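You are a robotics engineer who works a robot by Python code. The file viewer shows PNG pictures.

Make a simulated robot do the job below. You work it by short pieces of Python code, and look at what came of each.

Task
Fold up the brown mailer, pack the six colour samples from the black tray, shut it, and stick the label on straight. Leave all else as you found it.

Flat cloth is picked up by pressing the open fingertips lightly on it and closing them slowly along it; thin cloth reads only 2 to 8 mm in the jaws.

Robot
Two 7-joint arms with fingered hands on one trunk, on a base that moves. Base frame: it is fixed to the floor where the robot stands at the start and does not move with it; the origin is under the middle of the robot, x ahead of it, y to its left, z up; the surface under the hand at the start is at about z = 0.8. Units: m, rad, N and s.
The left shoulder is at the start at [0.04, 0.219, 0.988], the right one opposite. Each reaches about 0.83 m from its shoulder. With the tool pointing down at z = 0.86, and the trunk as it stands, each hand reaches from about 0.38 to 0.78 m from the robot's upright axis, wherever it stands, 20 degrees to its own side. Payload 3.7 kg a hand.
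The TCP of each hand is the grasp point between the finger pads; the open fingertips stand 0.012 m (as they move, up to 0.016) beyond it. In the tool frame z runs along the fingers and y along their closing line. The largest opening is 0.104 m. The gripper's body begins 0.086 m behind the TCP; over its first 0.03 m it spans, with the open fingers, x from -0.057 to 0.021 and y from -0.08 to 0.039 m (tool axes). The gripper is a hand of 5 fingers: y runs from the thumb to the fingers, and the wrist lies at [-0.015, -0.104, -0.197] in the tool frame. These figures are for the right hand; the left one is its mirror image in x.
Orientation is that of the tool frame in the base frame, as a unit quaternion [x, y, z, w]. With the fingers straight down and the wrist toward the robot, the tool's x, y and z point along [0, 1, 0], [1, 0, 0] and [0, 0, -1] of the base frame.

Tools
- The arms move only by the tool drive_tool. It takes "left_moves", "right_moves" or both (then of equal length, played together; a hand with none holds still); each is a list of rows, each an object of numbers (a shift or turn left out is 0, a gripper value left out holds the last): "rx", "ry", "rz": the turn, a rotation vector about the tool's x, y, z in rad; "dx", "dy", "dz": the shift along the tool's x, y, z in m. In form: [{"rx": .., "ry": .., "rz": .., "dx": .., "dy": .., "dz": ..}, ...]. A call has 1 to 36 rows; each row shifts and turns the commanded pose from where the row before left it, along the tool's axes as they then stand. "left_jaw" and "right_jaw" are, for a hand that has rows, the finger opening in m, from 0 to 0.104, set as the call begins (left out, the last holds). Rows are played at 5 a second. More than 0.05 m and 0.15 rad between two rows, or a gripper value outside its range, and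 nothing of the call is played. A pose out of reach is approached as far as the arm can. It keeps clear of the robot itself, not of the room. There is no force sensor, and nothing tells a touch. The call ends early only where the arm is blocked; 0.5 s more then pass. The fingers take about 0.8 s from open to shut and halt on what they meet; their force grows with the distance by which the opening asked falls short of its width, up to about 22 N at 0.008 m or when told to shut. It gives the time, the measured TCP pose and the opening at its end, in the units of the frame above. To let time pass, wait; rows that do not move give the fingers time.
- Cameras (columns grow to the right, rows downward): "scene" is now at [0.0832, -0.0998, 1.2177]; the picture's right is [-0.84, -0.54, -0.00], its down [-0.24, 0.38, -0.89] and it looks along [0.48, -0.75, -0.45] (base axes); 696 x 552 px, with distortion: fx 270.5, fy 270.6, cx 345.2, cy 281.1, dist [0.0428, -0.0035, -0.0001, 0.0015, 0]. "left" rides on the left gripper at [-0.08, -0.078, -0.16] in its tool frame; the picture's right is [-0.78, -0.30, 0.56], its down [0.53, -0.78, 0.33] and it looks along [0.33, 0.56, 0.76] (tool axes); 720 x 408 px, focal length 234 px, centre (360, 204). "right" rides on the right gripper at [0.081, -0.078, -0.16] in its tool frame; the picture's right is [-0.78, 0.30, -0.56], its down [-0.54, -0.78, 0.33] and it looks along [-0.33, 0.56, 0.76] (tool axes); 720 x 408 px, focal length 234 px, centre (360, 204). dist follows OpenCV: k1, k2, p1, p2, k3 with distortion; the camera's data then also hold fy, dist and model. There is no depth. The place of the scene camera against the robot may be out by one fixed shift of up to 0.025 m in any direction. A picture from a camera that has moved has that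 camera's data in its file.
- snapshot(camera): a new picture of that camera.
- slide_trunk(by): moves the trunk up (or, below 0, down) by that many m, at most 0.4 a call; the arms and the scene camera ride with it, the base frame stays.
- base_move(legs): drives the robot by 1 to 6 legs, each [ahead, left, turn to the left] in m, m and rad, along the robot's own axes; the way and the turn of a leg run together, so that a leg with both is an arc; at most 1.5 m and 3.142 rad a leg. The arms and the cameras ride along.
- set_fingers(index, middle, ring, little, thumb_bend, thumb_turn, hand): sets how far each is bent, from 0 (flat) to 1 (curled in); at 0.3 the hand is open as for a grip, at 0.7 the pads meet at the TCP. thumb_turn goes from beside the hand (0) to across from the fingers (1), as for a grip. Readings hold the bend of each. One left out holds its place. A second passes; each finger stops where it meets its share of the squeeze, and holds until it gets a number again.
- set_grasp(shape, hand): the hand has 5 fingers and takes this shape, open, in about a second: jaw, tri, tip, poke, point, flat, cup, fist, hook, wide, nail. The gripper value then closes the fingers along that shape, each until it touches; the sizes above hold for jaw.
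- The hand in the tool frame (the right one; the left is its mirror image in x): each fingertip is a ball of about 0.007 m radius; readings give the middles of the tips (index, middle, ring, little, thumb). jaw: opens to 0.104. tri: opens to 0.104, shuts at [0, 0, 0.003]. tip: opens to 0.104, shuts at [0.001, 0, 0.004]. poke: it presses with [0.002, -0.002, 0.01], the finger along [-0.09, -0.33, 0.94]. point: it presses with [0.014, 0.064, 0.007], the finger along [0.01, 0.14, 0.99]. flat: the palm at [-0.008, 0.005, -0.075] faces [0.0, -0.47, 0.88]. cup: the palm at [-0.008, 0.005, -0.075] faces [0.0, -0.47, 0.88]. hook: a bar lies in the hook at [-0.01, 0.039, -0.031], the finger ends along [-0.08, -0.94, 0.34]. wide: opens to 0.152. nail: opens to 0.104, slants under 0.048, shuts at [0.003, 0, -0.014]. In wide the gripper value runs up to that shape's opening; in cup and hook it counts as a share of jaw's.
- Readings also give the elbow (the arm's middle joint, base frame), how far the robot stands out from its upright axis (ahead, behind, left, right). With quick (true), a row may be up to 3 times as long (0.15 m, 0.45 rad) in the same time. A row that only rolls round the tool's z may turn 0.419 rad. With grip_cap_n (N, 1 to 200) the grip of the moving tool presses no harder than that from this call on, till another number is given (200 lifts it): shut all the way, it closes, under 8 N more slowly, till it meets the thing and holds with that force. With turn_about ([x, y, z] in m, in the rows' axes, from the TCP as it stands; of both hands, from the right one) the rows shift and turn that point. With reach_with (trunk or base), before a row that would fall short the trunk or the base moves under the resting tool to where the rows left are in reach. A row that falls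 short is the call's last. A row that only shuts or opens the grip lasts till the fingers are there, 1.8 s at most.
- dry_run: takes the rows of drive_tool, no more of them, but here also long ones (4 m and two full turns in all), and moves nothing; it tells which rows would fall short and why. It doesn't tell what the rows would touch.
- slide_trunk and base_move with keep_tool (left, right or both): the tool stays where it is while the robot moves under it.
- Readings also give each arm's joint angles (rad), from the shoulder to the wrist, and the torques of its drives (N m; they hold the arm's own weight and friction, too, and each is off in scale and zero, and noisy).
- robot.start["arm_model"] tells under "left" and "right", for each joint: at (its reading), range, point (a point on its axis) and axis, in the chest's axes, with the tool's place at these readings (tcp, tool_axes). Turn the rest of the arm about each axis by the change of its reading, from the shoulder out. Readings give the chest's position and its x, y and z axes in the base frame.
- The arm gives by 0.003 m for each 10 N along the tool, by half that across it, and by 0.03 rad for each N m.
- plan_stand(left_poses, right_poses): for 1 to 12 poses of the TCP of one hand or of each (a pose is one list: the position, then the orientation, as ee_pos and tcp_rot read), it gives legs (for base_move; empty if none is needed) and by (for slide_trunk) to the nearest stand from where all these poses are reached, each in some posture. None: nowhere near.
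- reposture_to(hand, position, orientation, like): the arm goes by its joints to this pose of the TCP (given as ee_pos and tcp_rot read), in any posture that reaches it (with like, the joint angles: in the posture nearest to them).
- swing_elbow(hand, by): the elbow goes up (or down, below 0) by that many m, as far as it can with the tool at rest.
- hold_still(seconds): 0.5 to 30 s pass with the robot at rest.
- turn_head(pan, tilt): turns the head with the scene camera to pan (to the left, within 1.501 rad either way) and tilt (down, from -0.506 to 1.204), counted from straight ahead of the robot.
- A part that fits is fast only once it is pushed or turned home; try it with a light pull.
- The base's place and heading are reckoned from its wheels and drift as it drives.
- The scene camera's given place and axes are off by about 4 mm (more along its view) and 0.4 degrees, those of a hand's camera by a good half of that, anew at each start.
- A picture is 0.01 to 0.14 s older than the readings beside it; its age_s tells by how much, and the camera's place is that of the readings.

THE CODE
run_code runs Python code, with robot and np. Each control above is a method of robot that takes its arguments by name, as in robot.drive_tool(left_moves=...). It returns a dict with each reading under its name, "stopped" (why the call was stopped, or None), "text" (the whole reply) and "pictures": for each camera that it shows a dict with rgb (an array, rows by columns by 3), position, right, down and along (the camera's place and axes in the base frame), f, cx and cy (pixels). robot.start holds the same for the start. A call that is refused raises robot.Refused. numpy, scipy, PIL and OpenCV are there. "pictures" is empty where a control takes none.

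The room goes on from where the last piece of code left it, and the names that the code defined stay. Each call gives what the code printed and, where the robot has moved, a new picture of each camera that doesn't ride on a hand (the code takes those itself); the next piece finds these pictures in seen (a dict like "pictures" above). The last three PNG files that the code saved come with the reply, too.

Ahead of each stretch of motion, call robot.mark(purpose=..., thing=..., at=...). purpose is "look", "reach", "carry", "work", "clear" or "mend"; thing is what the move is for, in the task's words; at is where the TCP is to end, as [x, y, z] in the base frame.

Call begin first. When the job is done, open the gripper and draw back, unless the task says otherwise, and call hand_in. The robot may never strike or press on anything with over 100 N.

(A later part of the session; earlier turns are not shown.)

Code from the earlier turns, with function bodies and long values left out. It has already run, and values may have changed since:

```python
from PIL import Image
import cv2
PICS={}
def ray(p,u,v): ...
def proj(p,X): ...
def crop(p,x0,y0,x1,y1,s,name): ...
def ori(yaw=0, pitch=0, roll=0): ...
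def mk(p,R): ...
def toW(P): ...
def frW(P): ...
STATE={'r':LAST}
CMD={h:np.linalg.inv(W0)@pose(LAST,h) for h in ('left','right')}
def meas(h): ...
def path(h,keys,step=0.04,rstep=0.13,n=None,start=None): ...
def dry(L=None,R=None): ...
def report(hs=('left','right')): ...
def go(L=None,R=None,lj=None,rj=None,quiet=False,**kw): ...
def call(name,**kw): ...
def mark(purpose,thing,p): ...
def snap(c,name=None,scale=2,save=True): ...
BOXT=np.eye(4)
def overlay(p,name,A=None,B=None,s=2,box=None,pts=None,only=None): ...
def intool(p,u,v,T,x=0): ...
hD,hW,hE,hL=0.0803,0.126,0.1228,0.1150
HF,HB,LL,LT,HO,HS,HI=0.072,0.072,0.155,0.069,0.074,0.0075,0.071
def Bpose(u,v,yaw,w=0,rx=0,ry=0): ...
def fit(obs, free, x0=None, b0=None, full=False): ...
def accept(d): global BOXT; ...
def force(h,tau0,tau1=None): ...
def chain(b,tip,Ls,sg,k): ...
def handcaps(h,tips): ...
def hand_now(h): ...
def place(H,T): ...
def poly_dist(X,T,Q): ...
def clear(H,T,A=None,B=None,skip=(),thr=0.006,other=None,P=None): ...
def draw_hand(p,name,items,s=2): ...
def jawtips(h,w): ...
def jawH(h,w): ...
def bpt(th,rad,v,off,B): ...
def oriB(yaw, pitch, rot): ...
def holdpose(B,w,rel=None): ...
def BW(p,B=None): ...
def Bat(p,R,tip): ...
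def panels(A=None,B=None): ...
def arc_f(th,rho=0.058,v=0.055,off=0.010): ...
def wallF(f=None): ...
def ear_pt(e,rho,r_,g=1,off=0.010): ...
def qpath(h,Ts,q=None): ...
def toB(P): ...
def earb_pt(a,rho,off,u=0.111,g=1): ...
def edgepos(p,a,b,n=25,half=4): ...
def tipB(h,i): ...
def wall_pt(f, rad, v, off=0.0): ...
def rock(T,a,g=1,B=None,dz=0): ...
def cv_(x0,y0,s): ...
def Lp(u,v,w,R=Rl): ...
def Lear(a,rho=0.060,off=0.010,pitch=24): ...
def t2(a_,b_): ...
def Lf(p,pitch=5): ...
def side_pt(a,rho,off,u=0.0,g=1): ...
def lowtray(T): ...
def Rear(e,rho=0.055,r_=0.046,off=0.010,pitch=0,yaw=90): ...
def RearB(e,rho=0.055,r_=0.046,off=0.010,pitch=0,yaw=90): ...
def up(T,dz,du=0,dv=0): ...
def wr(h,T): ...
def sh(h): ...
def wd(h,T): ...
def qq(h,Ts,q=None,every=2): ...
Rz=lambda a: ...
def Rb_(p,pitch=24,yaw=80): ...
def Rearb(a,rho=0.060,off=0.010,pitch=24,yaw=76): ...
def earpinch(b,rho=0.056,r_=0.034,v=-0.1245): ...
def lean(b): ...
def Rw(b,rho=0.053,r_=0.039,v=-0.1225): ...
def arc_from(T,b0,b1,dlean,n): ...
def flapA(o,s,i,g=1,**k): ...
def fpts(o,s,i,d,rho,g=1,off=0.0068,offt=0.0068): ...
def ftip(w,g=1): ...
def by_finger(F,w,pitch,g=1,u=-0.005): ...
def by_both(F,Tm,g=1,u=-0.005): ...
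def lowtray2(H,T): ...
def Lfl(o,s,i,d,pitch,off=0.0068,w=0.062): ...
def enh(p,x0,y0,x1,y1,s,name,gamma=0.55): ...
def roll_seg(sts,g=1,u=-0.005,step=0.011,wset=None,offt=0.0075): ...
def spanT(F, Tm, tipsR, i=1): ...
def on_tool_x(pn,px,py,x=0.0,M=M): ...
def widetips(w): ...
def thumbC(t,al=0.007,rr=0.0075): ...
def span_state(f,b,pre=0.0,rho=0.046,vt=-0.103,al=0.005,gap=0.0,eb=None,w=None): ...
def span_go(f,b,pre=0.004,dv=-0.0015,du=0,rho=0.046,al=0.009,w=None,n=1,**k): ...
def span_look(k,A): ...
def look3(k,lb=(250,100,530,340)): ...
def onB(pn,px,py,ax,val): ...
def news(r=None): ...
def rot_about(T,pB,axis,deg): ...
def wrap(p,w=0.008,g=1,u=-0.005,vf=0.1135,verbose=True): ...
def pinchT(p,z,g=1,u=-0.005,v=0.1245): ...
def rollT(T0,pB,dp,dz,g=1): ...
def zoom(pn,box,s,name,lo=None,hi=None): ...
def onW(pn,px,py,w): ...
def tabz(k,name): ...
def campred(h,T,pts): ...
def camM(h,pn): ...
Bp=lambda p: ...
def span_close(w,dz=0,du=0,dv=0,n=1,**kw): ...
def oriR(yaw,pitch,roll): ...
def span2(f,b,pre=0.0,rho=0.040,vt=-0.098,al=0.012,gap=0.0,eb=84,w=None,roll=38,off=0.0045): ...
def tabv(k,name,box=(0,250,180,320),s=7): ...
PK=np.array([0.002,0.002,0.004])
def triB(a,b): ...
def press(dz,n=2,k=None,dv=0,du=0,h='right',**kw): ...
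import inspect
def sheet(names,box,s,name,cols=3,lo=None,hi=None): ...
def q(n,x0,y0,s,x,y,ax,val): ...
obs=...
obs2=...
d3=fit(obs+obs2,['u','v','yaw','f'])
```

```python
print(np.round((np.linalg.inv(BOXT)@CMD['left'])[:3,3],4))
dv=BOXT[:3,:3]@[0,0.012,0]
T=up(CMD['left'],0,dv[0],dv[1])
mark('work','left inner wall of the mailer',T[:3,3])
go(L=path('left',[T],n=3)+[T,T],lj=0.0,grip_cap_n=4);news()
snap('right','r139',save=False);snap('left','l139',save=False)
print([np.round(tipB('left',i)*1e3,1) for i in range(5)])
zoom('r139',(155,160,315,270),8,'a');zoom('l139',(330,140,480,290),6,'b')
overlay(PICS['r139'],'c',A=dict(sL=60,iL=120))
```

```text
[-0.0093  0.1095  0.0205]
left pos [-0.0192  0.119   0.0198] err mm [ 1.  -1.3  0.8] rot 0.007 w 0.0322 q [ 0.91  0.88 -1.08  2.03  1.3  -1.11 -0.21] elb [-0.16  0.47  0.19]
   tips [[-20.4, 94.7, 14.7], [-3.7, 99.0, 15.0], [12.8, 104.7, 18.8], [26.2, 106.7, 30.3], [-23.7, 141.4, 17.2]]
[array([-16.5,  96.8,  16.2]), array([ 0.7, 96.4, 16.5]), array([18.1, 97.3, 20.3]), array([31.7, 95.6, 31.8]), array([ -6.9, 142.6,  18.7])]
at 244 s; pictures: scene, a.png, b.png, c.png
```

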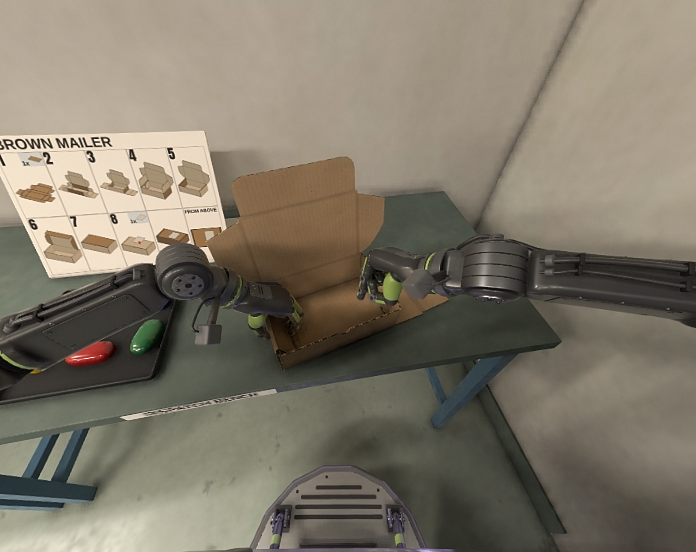

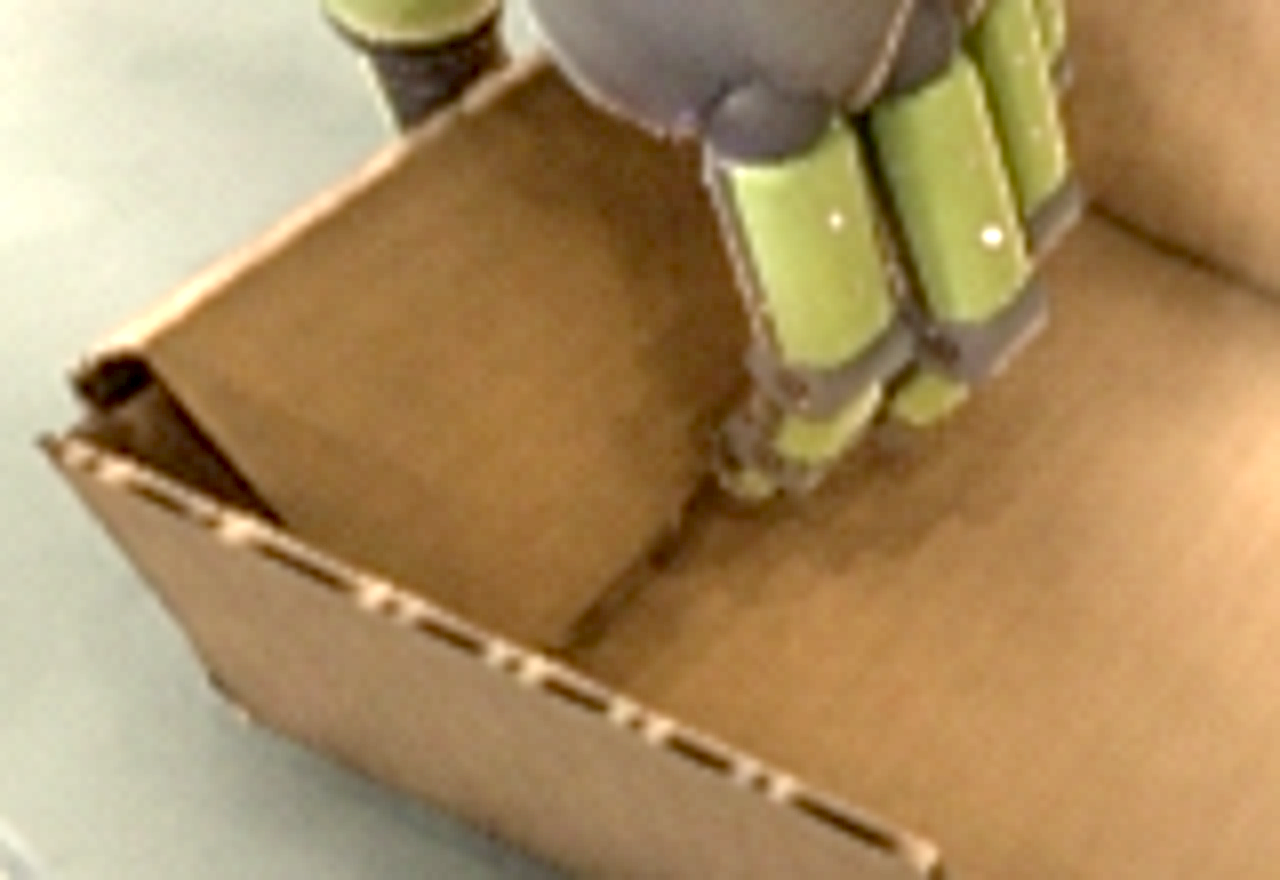

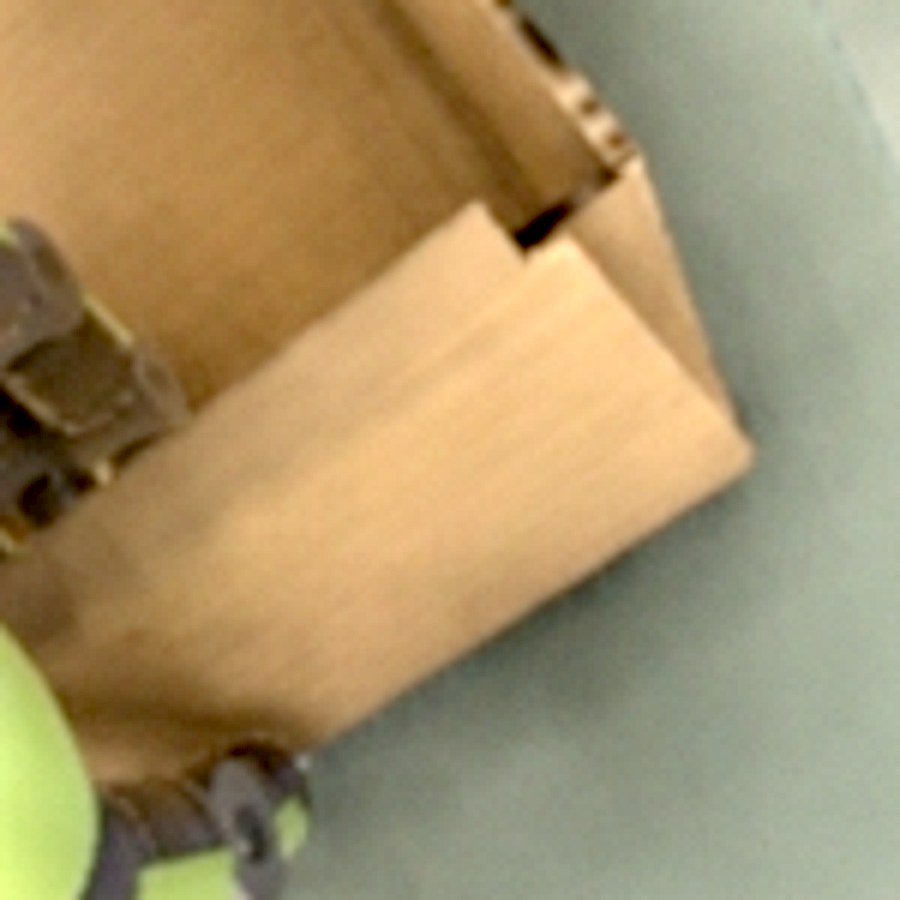

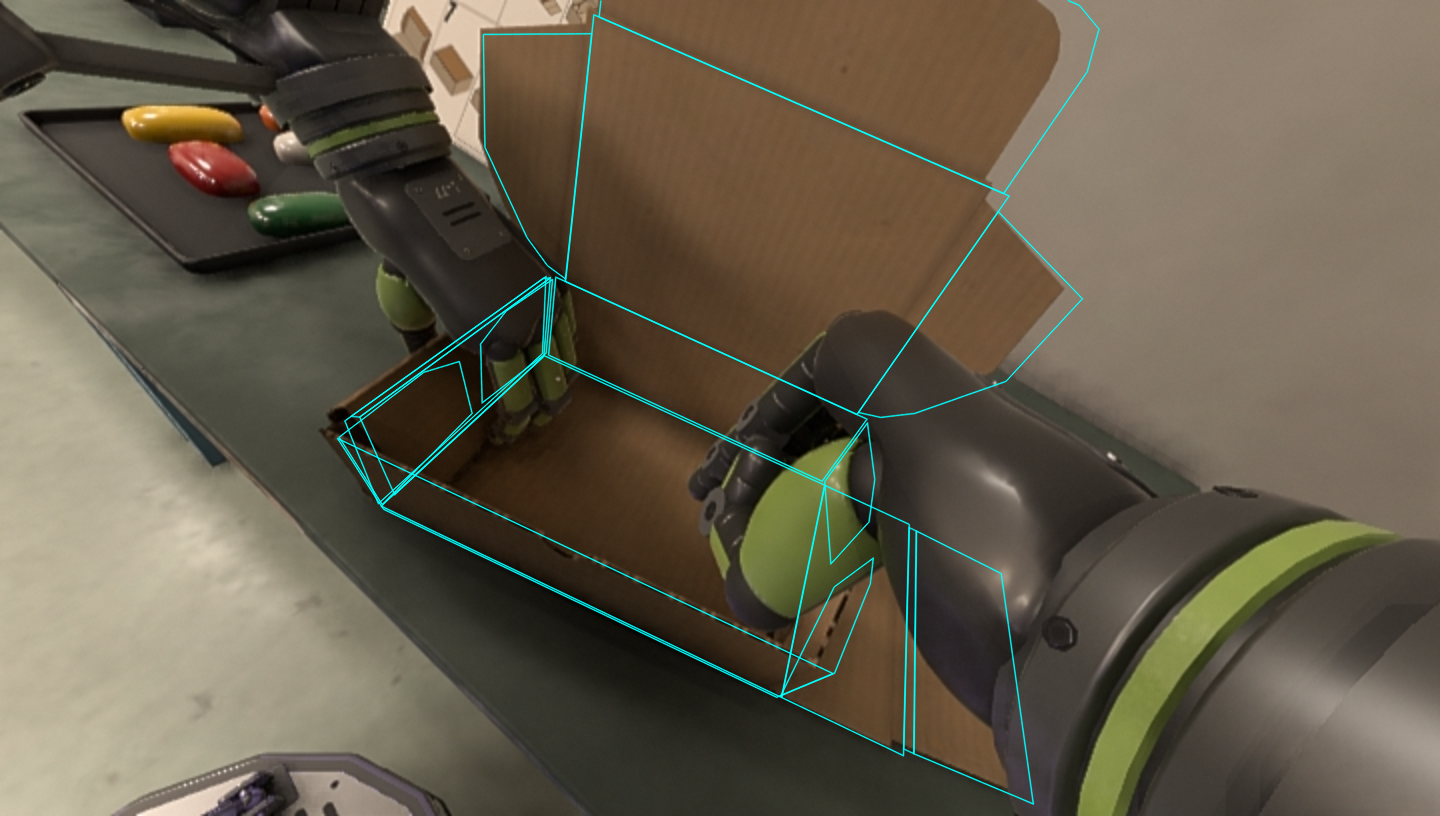

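```python
r=robot.snapshot(camera='left');print(r['text'][:3000]);print([k for k in r])
```

```text
taken
['stopped', 'text', 'taken', 'pictures']
at 244 s; pictures: none, as the robot has not moved
```

```python
r=call('hold_still',seconds=0.5);print(r['text']);report(['left'])
```

```text
clock: 244.5
left_ee_pos: [0.3902, -0.4421, 0.8217]
left_tcp_rot: [1.0, -0.016, 0.0, -0.024]
left_gripper_width: 0.0317
left_shape: jaw
left_bend: [0.58, 0.59, 0.61, 0.62, 0.58, 1.0]
left_fingertips: [[-0.0059, 0.0232, 0.0039], [0.0112, 0.0215, 0.0035], [0.0279, 0.0201, 0.0002], [0.041, 0.0199, -0.0116], [0.0, -0.0219, 0.0022]]
left_joint angles: [0.909, 0.881, -1.082, 2.033, 1.304, -1.112, -0.206]
left_joint torques: [12.59, 1.22, 5.99, 4.15, 0.12, 0.79, 0.05]
left_elbow: [0.3433, -0.0632, 0.9939]
right_ee_pos: [0.3402, -0.6046, 0.9238]
right_tcp_rot: [0.639, 0.738, 0.207, -0.072]
right_gripper_width: 0.0001
right_shape: poke
right_bend: [0.71, 0.93, 0.95, 0.96, 1.0, 1.0]
right_fingertips: [[0.0033, 0.0004, 0.0025], [-0.0094, -0.0037, -0.0471], [-0.0255, -0.0071, -0.0545], [-0.0366, -0.0084, -0.0627], [0.0069, -0.0033, -0.0416]]
right_joint angles: [1.527, 0.96, -1.691, 2.244, 0.887, -0.653, 1.199]
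right_joint torques: [11.01, -0.34, 7.99, 1.52, -0.51, 0.86, -0.19]
right_elbow: [0.0122, -0.9206, 1.1063]
trunk travel left (down, up): [-0.355, 0.116]
robot x, y, heading: [-0.028, -0.3972, -0.397]
stands out: [0.473, 0.37, 0.526, 0.532]
chest position: [-0.0276, -0.3987, 1.1187]
chest axes: [[0.9242, -0.3819, -0.0016], [0.3819, 0.9242, 0.0], [0.0015, -0.0006, 1.0]]
head pan, tilt: [0.002, 0.85]
left pos [-0.0191  0.1188  0.0197] err mm [ 1.1 -1.6  0.7] rot 0.007 w 0.0317 q [ 0.91  0.88 -1.08  2.03  1.3  -1.11 -0.21] elb [-0.16  0.47  0.19]
   tips [[-19.9, 95.1, 14.7], [-3.6, 100.3, 15.2], [12.5, 105.1, 18.5], [25.4, 107.5, 30.3], [-23.7, 140.3, 18.6]]
at 244 s; pictures: scene
```

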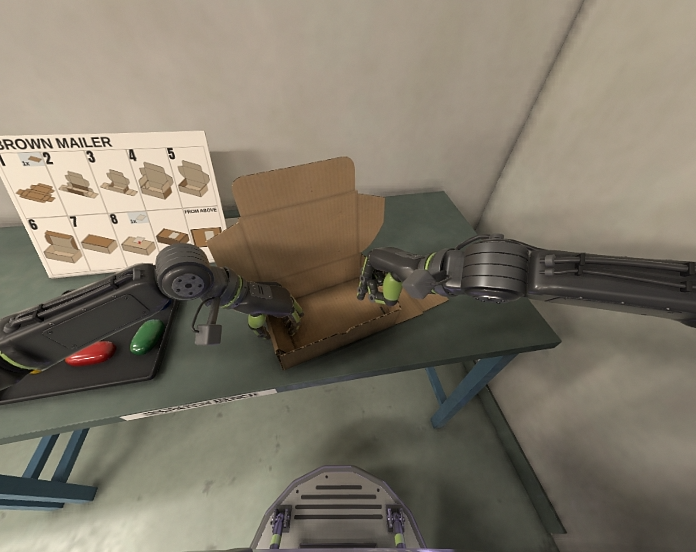

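```python
snap('right','r140');snap('left','l140')
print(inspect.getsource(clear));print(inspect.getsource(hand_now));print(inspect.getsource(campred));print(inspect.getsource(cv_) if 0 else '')
```

```text
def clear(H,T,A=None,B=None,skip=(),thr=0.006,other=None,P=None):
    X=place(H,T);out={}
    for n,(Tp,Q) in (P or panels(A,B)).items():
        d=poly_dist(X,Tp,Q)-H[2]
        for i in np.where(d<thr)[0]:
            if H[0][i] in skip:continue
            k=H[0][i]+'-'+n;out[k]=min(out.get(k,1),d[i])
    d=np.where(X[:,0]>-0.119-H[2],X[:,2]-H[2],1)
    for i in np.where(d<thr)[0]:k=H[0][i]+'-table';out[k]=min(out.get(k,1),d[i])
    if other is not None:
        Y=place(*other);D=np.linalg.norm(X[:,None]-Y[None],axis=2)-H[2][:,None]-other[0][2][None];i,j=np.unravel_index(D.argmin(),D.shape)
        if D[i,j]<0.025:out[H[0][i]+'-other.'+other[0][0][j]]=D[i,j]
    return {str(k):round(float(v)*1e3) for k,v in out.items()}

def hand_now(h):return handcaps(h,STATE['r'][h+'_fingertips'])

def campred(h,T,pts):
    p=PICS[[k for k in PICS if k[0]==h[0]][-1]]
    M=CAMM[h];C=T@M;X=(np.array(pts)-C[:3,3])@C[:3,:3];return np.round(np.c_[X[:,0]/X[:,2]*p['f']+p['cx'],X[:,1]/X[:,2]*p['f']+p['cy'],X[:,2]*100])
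at 244 s; pictures: r140.png, l140.png
```

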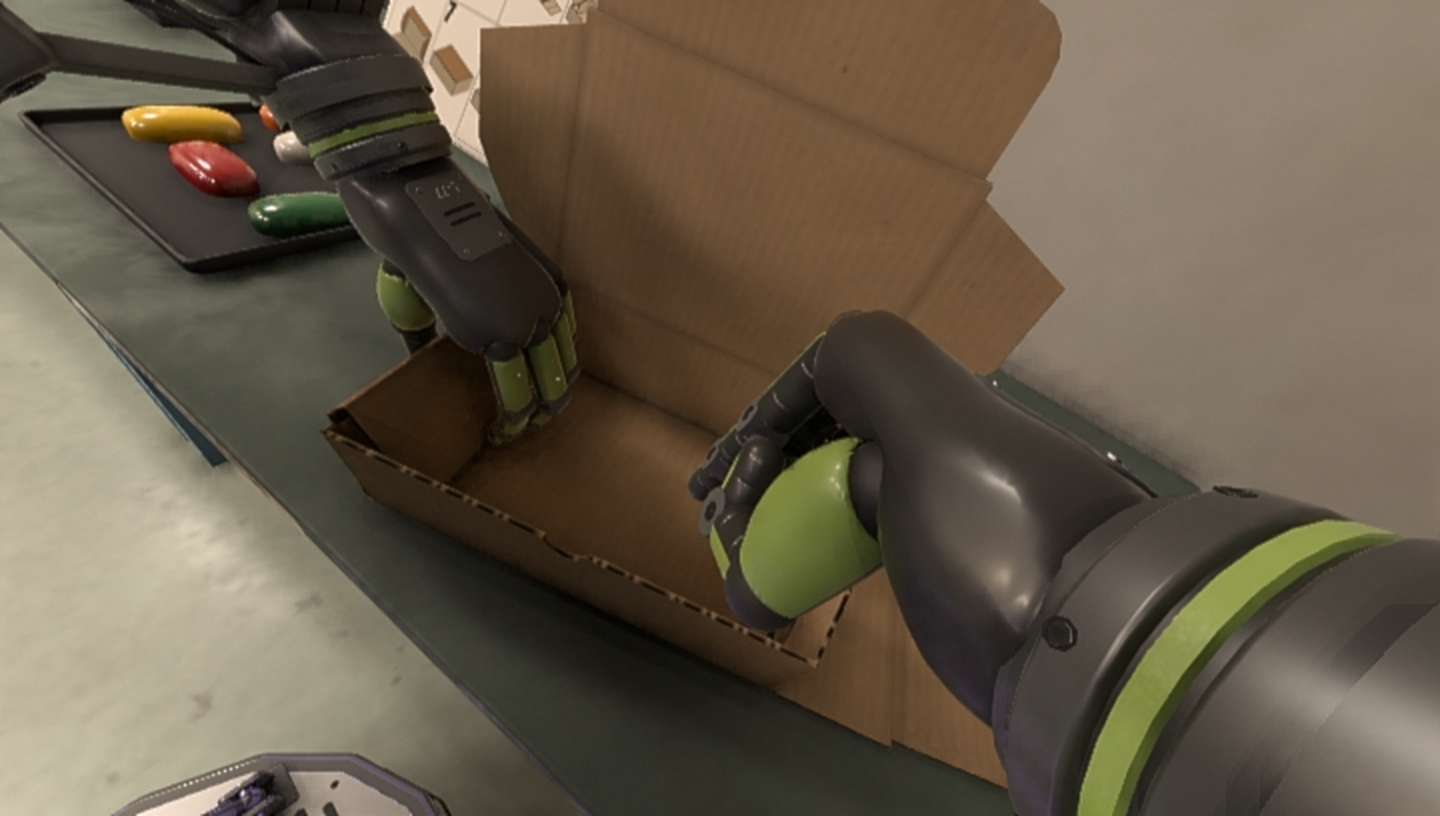

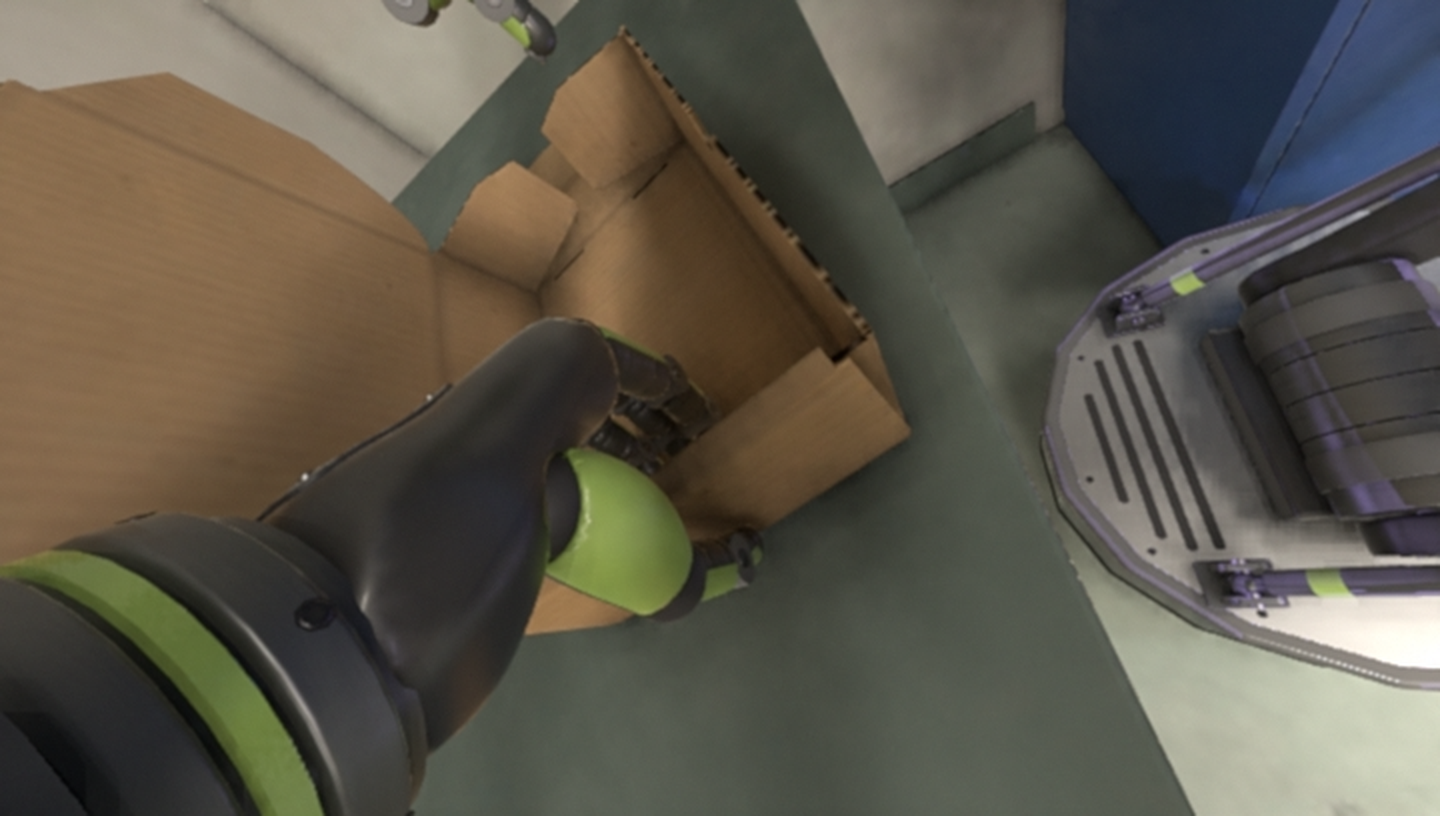

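```python
obs=[('r140','f',(-hD-HF,hE,0),321,431),('r140','base',(-hD,hW,0),369,496),('r140','f',(-hD-HF,-hE,0),816,666),('r140','oR',(-hD,-hW-HO),890,745)]
d=fit(obs,['u','v','yaw','f']);accept(d)
print([np.round(tipB('left',i)*1e3,1) for i in range(5)])
Tpr=Bat([-0.060,0.1175,0.090],ori(0,21),PK)
via=BOXT@mk([-0.074,0.04,0.118],oriR(-2,17,5))
R=path('right',[via,Tpr]);print(len(R))
HR=hand_now('right');HL=hand_now('left');ML=meas('left')
for T in R:print(clear(HR,T,A=dict(sL=52,iL=108),other=(HL,ML)))
dry(R=R)
```

```text
{'u': 0.0215, 'v': 0.0141, 'yaw': 15.8597, 'f': 84.5281} res [-0.2 -0.2  1.   1.1 -0.5 -0.2 -0.3  0. ]
[array([-17.7,  89.2,  16.2]), array([-0.5, 89.8, 16.7]), array([16.2, 90. , 20. ]), array([29.3, 88.8, 31.8]), array([ -9. , 133.7,  20.1])]
5
{}
{}
{}
{'i1-other.palm': 23}
{'i2-sL': 2, 'i2-iL': 2, 'm0-other.palm': 12}
every row is in reach
right fingertips at the last pose, as now bent (base frame): [[0.338, -0.437, 0.894], [0.316, -0.45, 0.939], [0.311, -0.466, 0.945], [0.307, -0.478, 0.951], [0.319, -0.434, 0.934]]
at 244 s; pictures: scene
```

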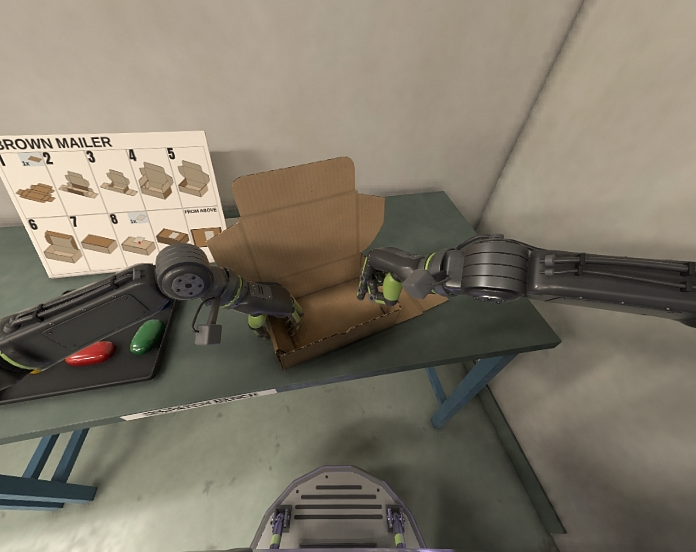

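```python
mark('reach','top of the left inner wall',Tpr[:3,3])
go(R=R);news()
TAU0=list(STATE['r']['right_joint torques'])
print(np.round(tipB('right',0)*1e3,1))
snap('right','r141',save=False);snap('left','l141',save=False)
zoom('r141',(300,200,400,300),10,'a');zoom('l141',(340,110,460,230),8,'b')
```

```text
right pos [-0.0721  0.1073  0.0947] err mm [-1.1 -0.7  3.2] rot 0.008 w 0.0001 q [ 1.44  0.1  -1.78  2.26  0.33 -1.69  1.75] elb [-0.12 -0.22  0.27]
   tips [[-71.7, 110.8, 92.5], [-89.3, 92.7, 137.3], [-90.6, 75.6, 142.9], [-91.7, 63.8, 150.1], [-91.3, 109.1, 132.3]]
[-63.2 118.5  94. ]
at 247 s; pictures: scene, a.png, b.png
```

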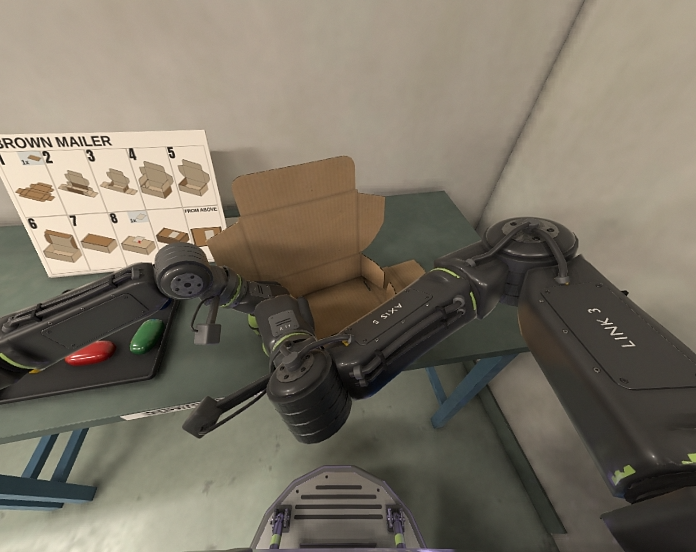

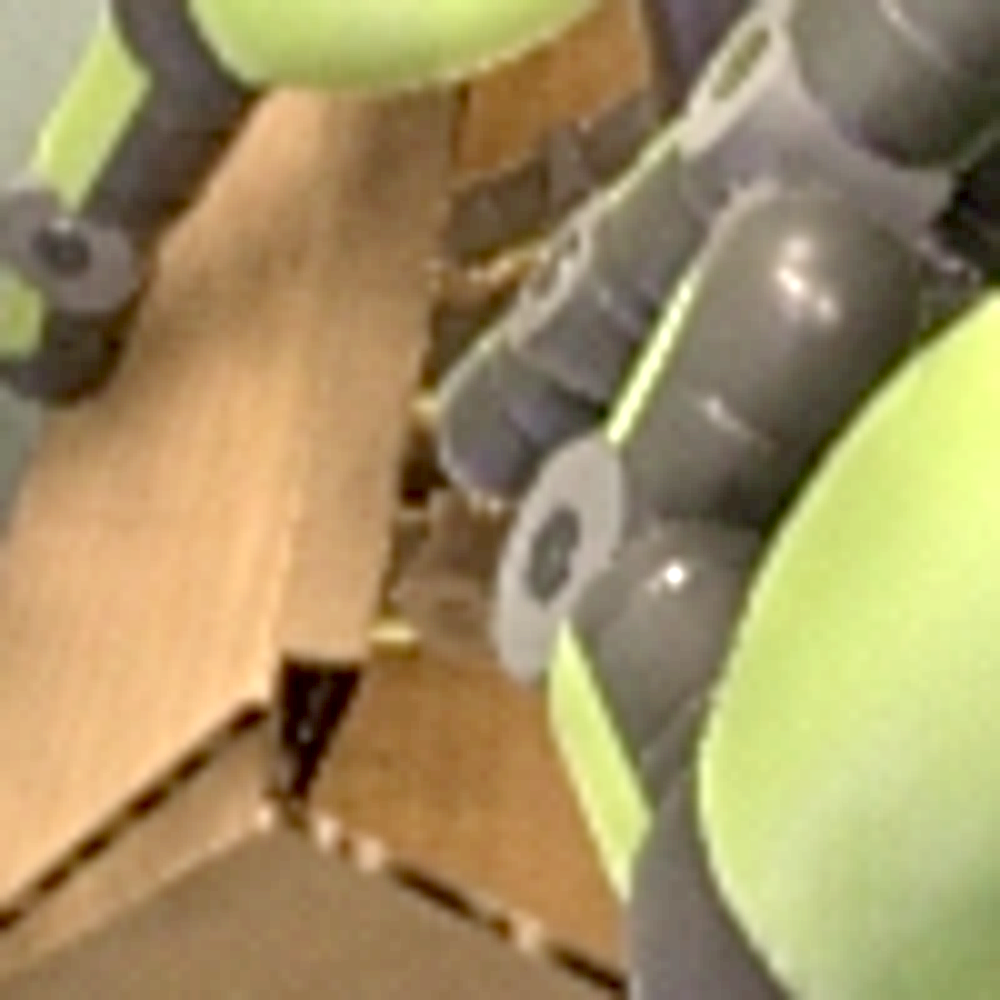

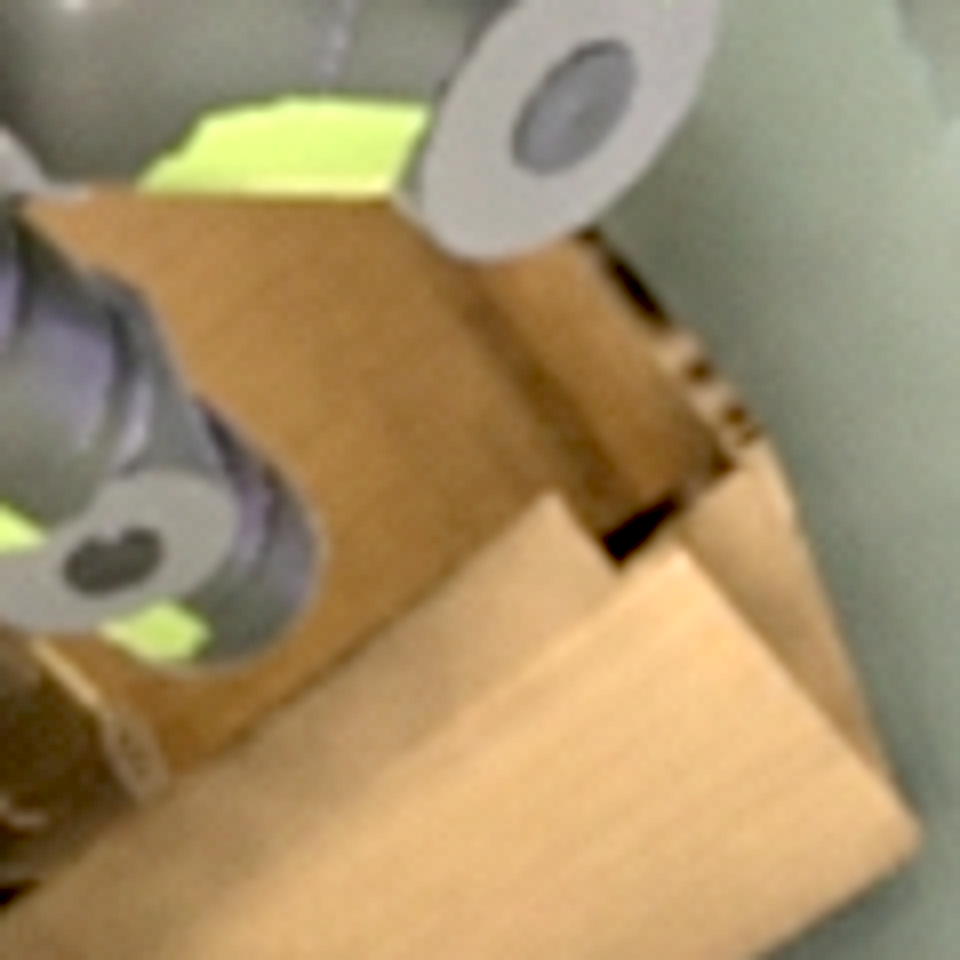

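```python
cr=lambda x,y:((300+x/10)*2,(200+y/10)*2);cl=lambda x,y:((340+x/8)*2,(110+y/8)*2)
def T2(a,b):
    out=[]
    O=[];D=[]
    for n,(px,py) in (a,b):
        o,dd=ray(PICS[n],*(np.array([px,py])/2-0.25));o2=toW(o);d2=toW(o+dd)-o2;Mi=np.linalg.inv(BOXT);O.append((Mi@np.r_[o2,1])[:3]);d=Mi[:3,:3]@d2;D.append(d/np.linalg.norm(d))
    t=np.linalg.lstsq(np.c_[D[0],-D[1]],O[1]-O[0],rcond=None)[0];P=O[0]+t[0]*D[0];Q=O[1]+t[1]*D[1]
    return np.round(P*1e3,1),np.round(Q*1e3,1)
print('ball',T2(('r141',cr(498,440)),('l141',cl(205,555))))
print('inner corner',T2(('r141',cr(366,657)),('l141',cl(553,490))))
print('strip outer',T2(('r141',cr(283,652)),('l141',cl(617,572))))
print('outer top',T2(('r141',cr(268,695)),('l141',cl(678,545))))
for nm,p in (('ball',(498,440)),):print(nm,np.round(onB('r141',*cr(*p),0,-0.0632)*1e3,1),np.round(onB('r141',*cr(*p),2,0.094)*1e3,1))
for p in ((366,657),(283,652)):print(np.round(onB('r141',*cr(*p),0,-0.077)*1e3,1))
print(np.round(onB('r141',*cr(268,695),0,-0.0803)*1e3,1))
```

```text
ball (array([-62.6, 118.2,  92.4]), array([-62.2, 116.4,  93.9]))
inner corner (array([-81. , 121.4,  82.7]), array([-81. , 121.1,  82.8]))
strip outer (array([-81. , 126.5,  78.5]), array([-81. , 126.2,  78.7]))
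outer top (array([-84.9, 126.7,  78. ]), array([-84.9, 126.8,  77.9]))
ball [-63.2 118.5  93. ] [-64.3 119.2  94. ]
[-77.  118.8  78. ]
[-77.  124.1  73.7]
[-80.3 123.9  72.2]
at 247 s; pictures: none, as the robot has not moved
```

```python
mark('work','top of the left inner wall',up(CMD['right'],-0.015)[:3,3])
press(-0.005,n=1,dv=0.002)
press(-0.006,n=2)
def lookS(k):
    snap('right',f'r{k}',save=False);snap('left',f'l{k}',save=False)
    zoom(f'r{k}',(300,200,400,300),8,'a');zoom(f'l{k}',(340,110,460,230),800/120,'b')
    Image.fromarray(np.hstack([np.array(Image.open(x+'.png'))[:800] for x in 'ab'])).save('c.png')
    import os;os.remove('a.png');os.remove('b.png')
    print('left w',STATE['r']['left_gripper_width'],[np.round(tipB('left',i)*1e3,1) for i in (0,1,4)])
lookS(142)
```

```text
err [-1.6  0.4  1.9] tip [-63.4 121.6  87.7] tool [3.3 0.4 2.5] F [-1.  -0.5  0.8]
err [ 0.4 -0.1  6.2] tip [-61.5 119.1  85.7] tool [1.8 0.4 2.8] F [ 0.8  0.5 -4.4]
left w 0.0279 [array([-17.4,  90.6,  15.7]), array([-1.3, 90.4, 16.4]), array([ -9.7, 132.6,  18.9])]
at 248 s; pictures: scene, c.png
```

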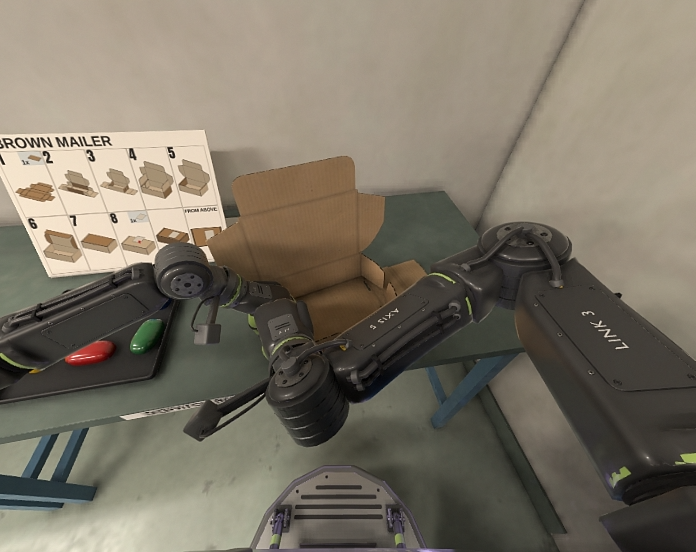

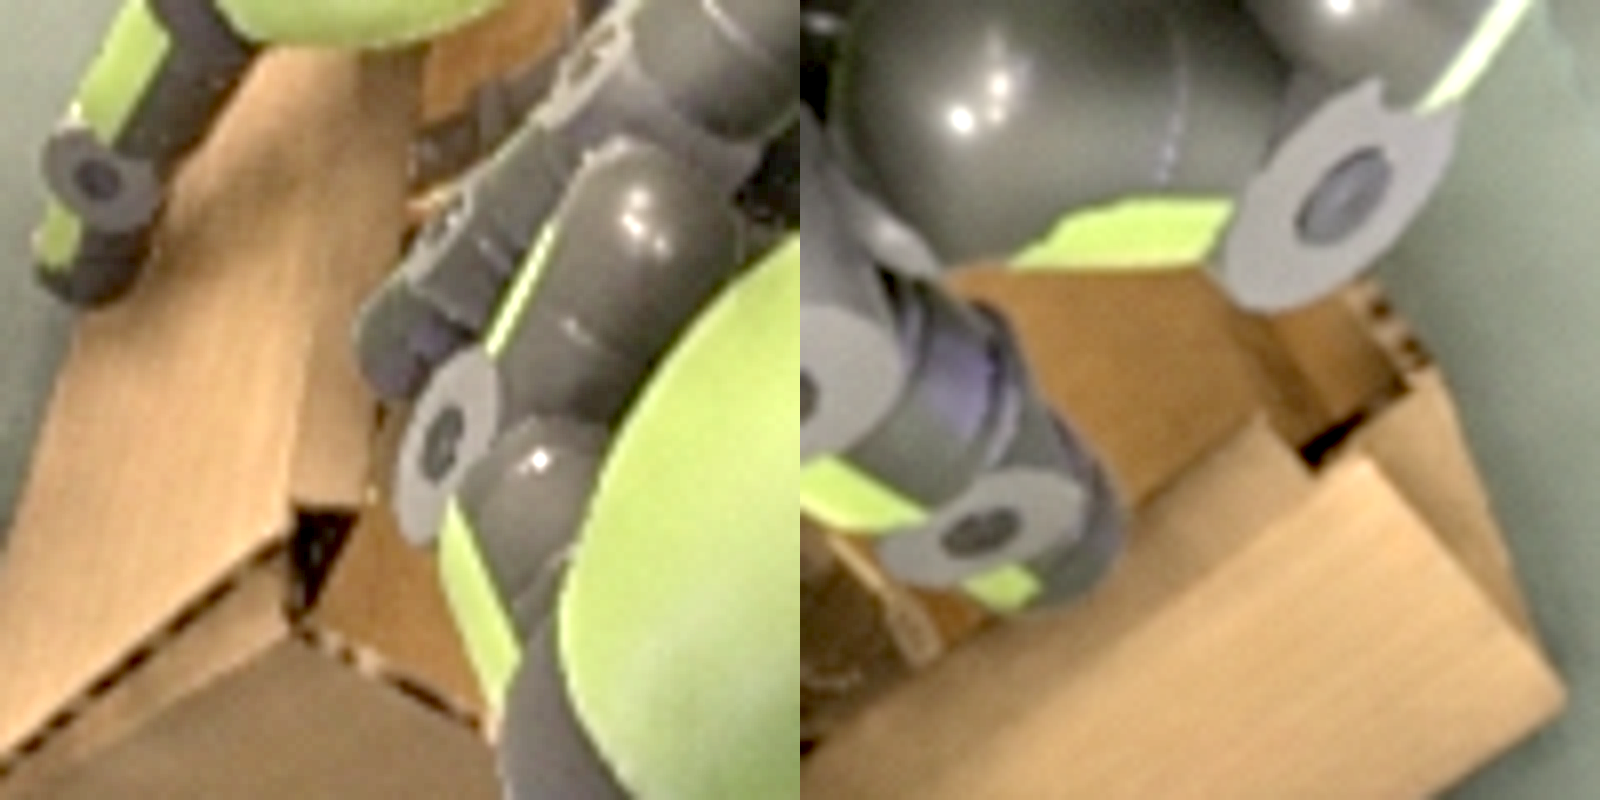

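```python
press(-0.009,n=3,dv=0.001)
lookS(143)
```

```text
err [ 0.1  1.2 14.5] tip [-61.4 121.4  85.1] tool [1.8 0.4 2.8] F [  2.1   2.3 -24. ]
left w 0.0273 [array([-17.5,  91.6,  16.8]), array([-1.4, 91.9, 16.6]), array([-10.2, 132.8,  19.2])]
at 249 s; pictures: scene, c.png
```

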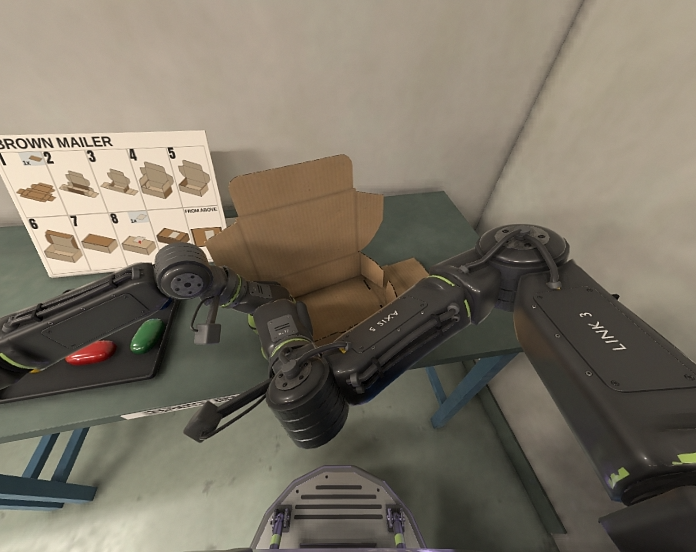

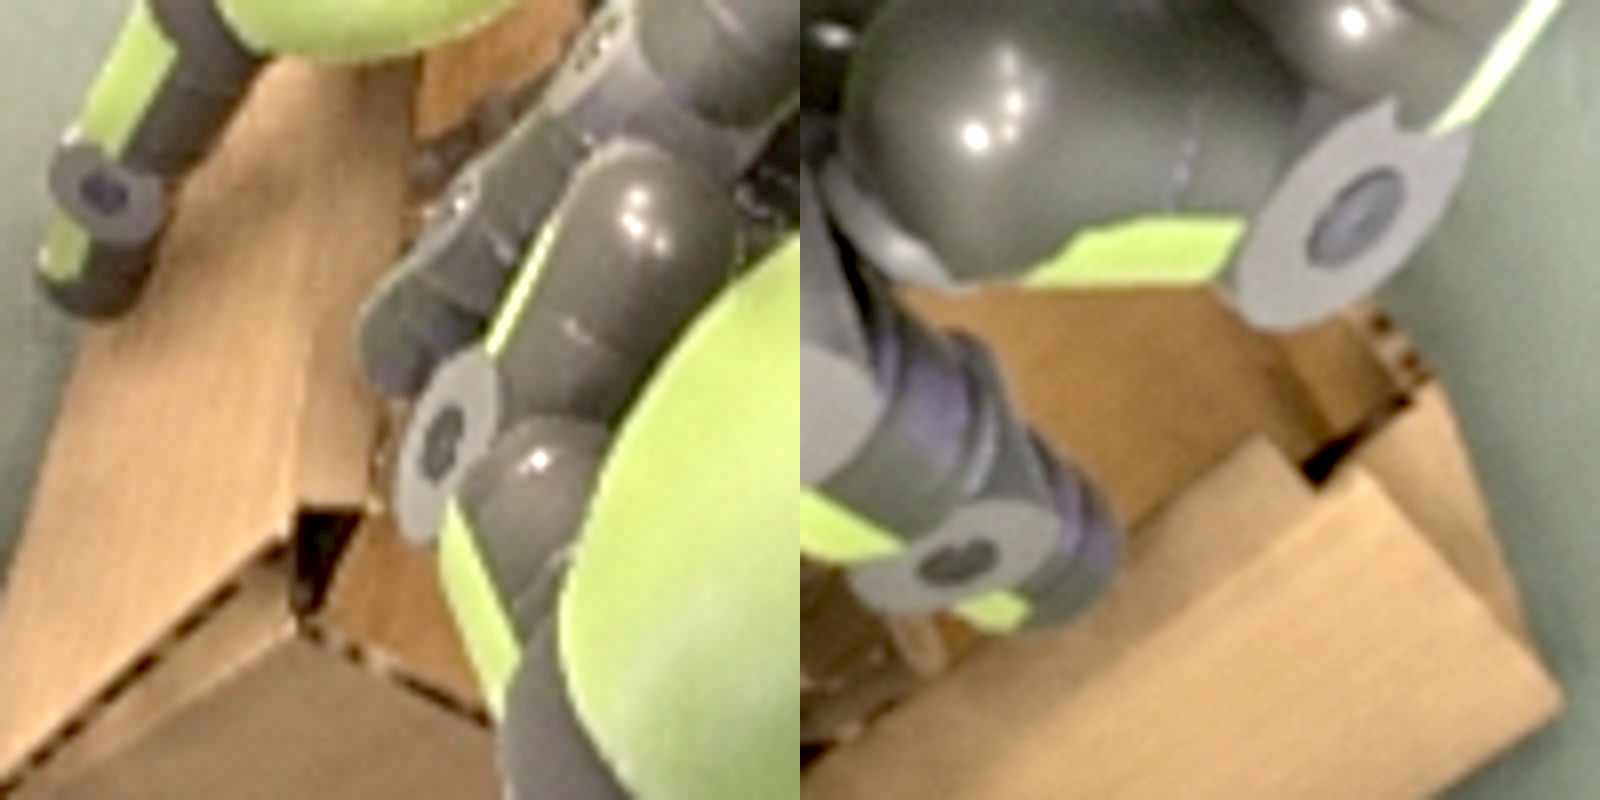

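```python
def sheetB(names,pB,r,s,name,cols=3):
    ims=[]
    for n in names:
        uv=proj(PICS[n],frW(np.array(pB[n] if isinstance(pB,dict) else pB)))[0];x,y=int(uv[0]),int(uv[1])
        im=np.array(crop(PICS[n],x-r,y-r,x+r,y+r,s,'tmpx')).astype(float);l=np.percentile(im,0.5);h=np.percentile(im,99.5)
        im=(np.clip((im-l)/(h-l+1e-6),0,1)**0.7*255).astype(np.uint8).copy();cv2.putText(im,f'{n} {x-r},{y-r}',(5,20),cv2.FONT_HERSHEY_SIMPLEX,0.6,(255,0,0),2);ims.append(im)
    while len(ims)%cols:ims.append(ims[0]*0)
    import os;os.remove('tmpx.png')
    Image.fromarray(np.vstack([np.hstack(ims[i:i+cols]) for i in range(0,len(ims),cols)])).save(name+'.png')
sheet([f'l{i}' for i in range(120,132)],(330,100,500,270),2.3,'a',cols=4)
sheet([f'r{i}' for i in range(120,132)],(0,0,720,408),0.66,'b',cols=3)
```

```text
at 249 s; pictures: a.png, b.png
```

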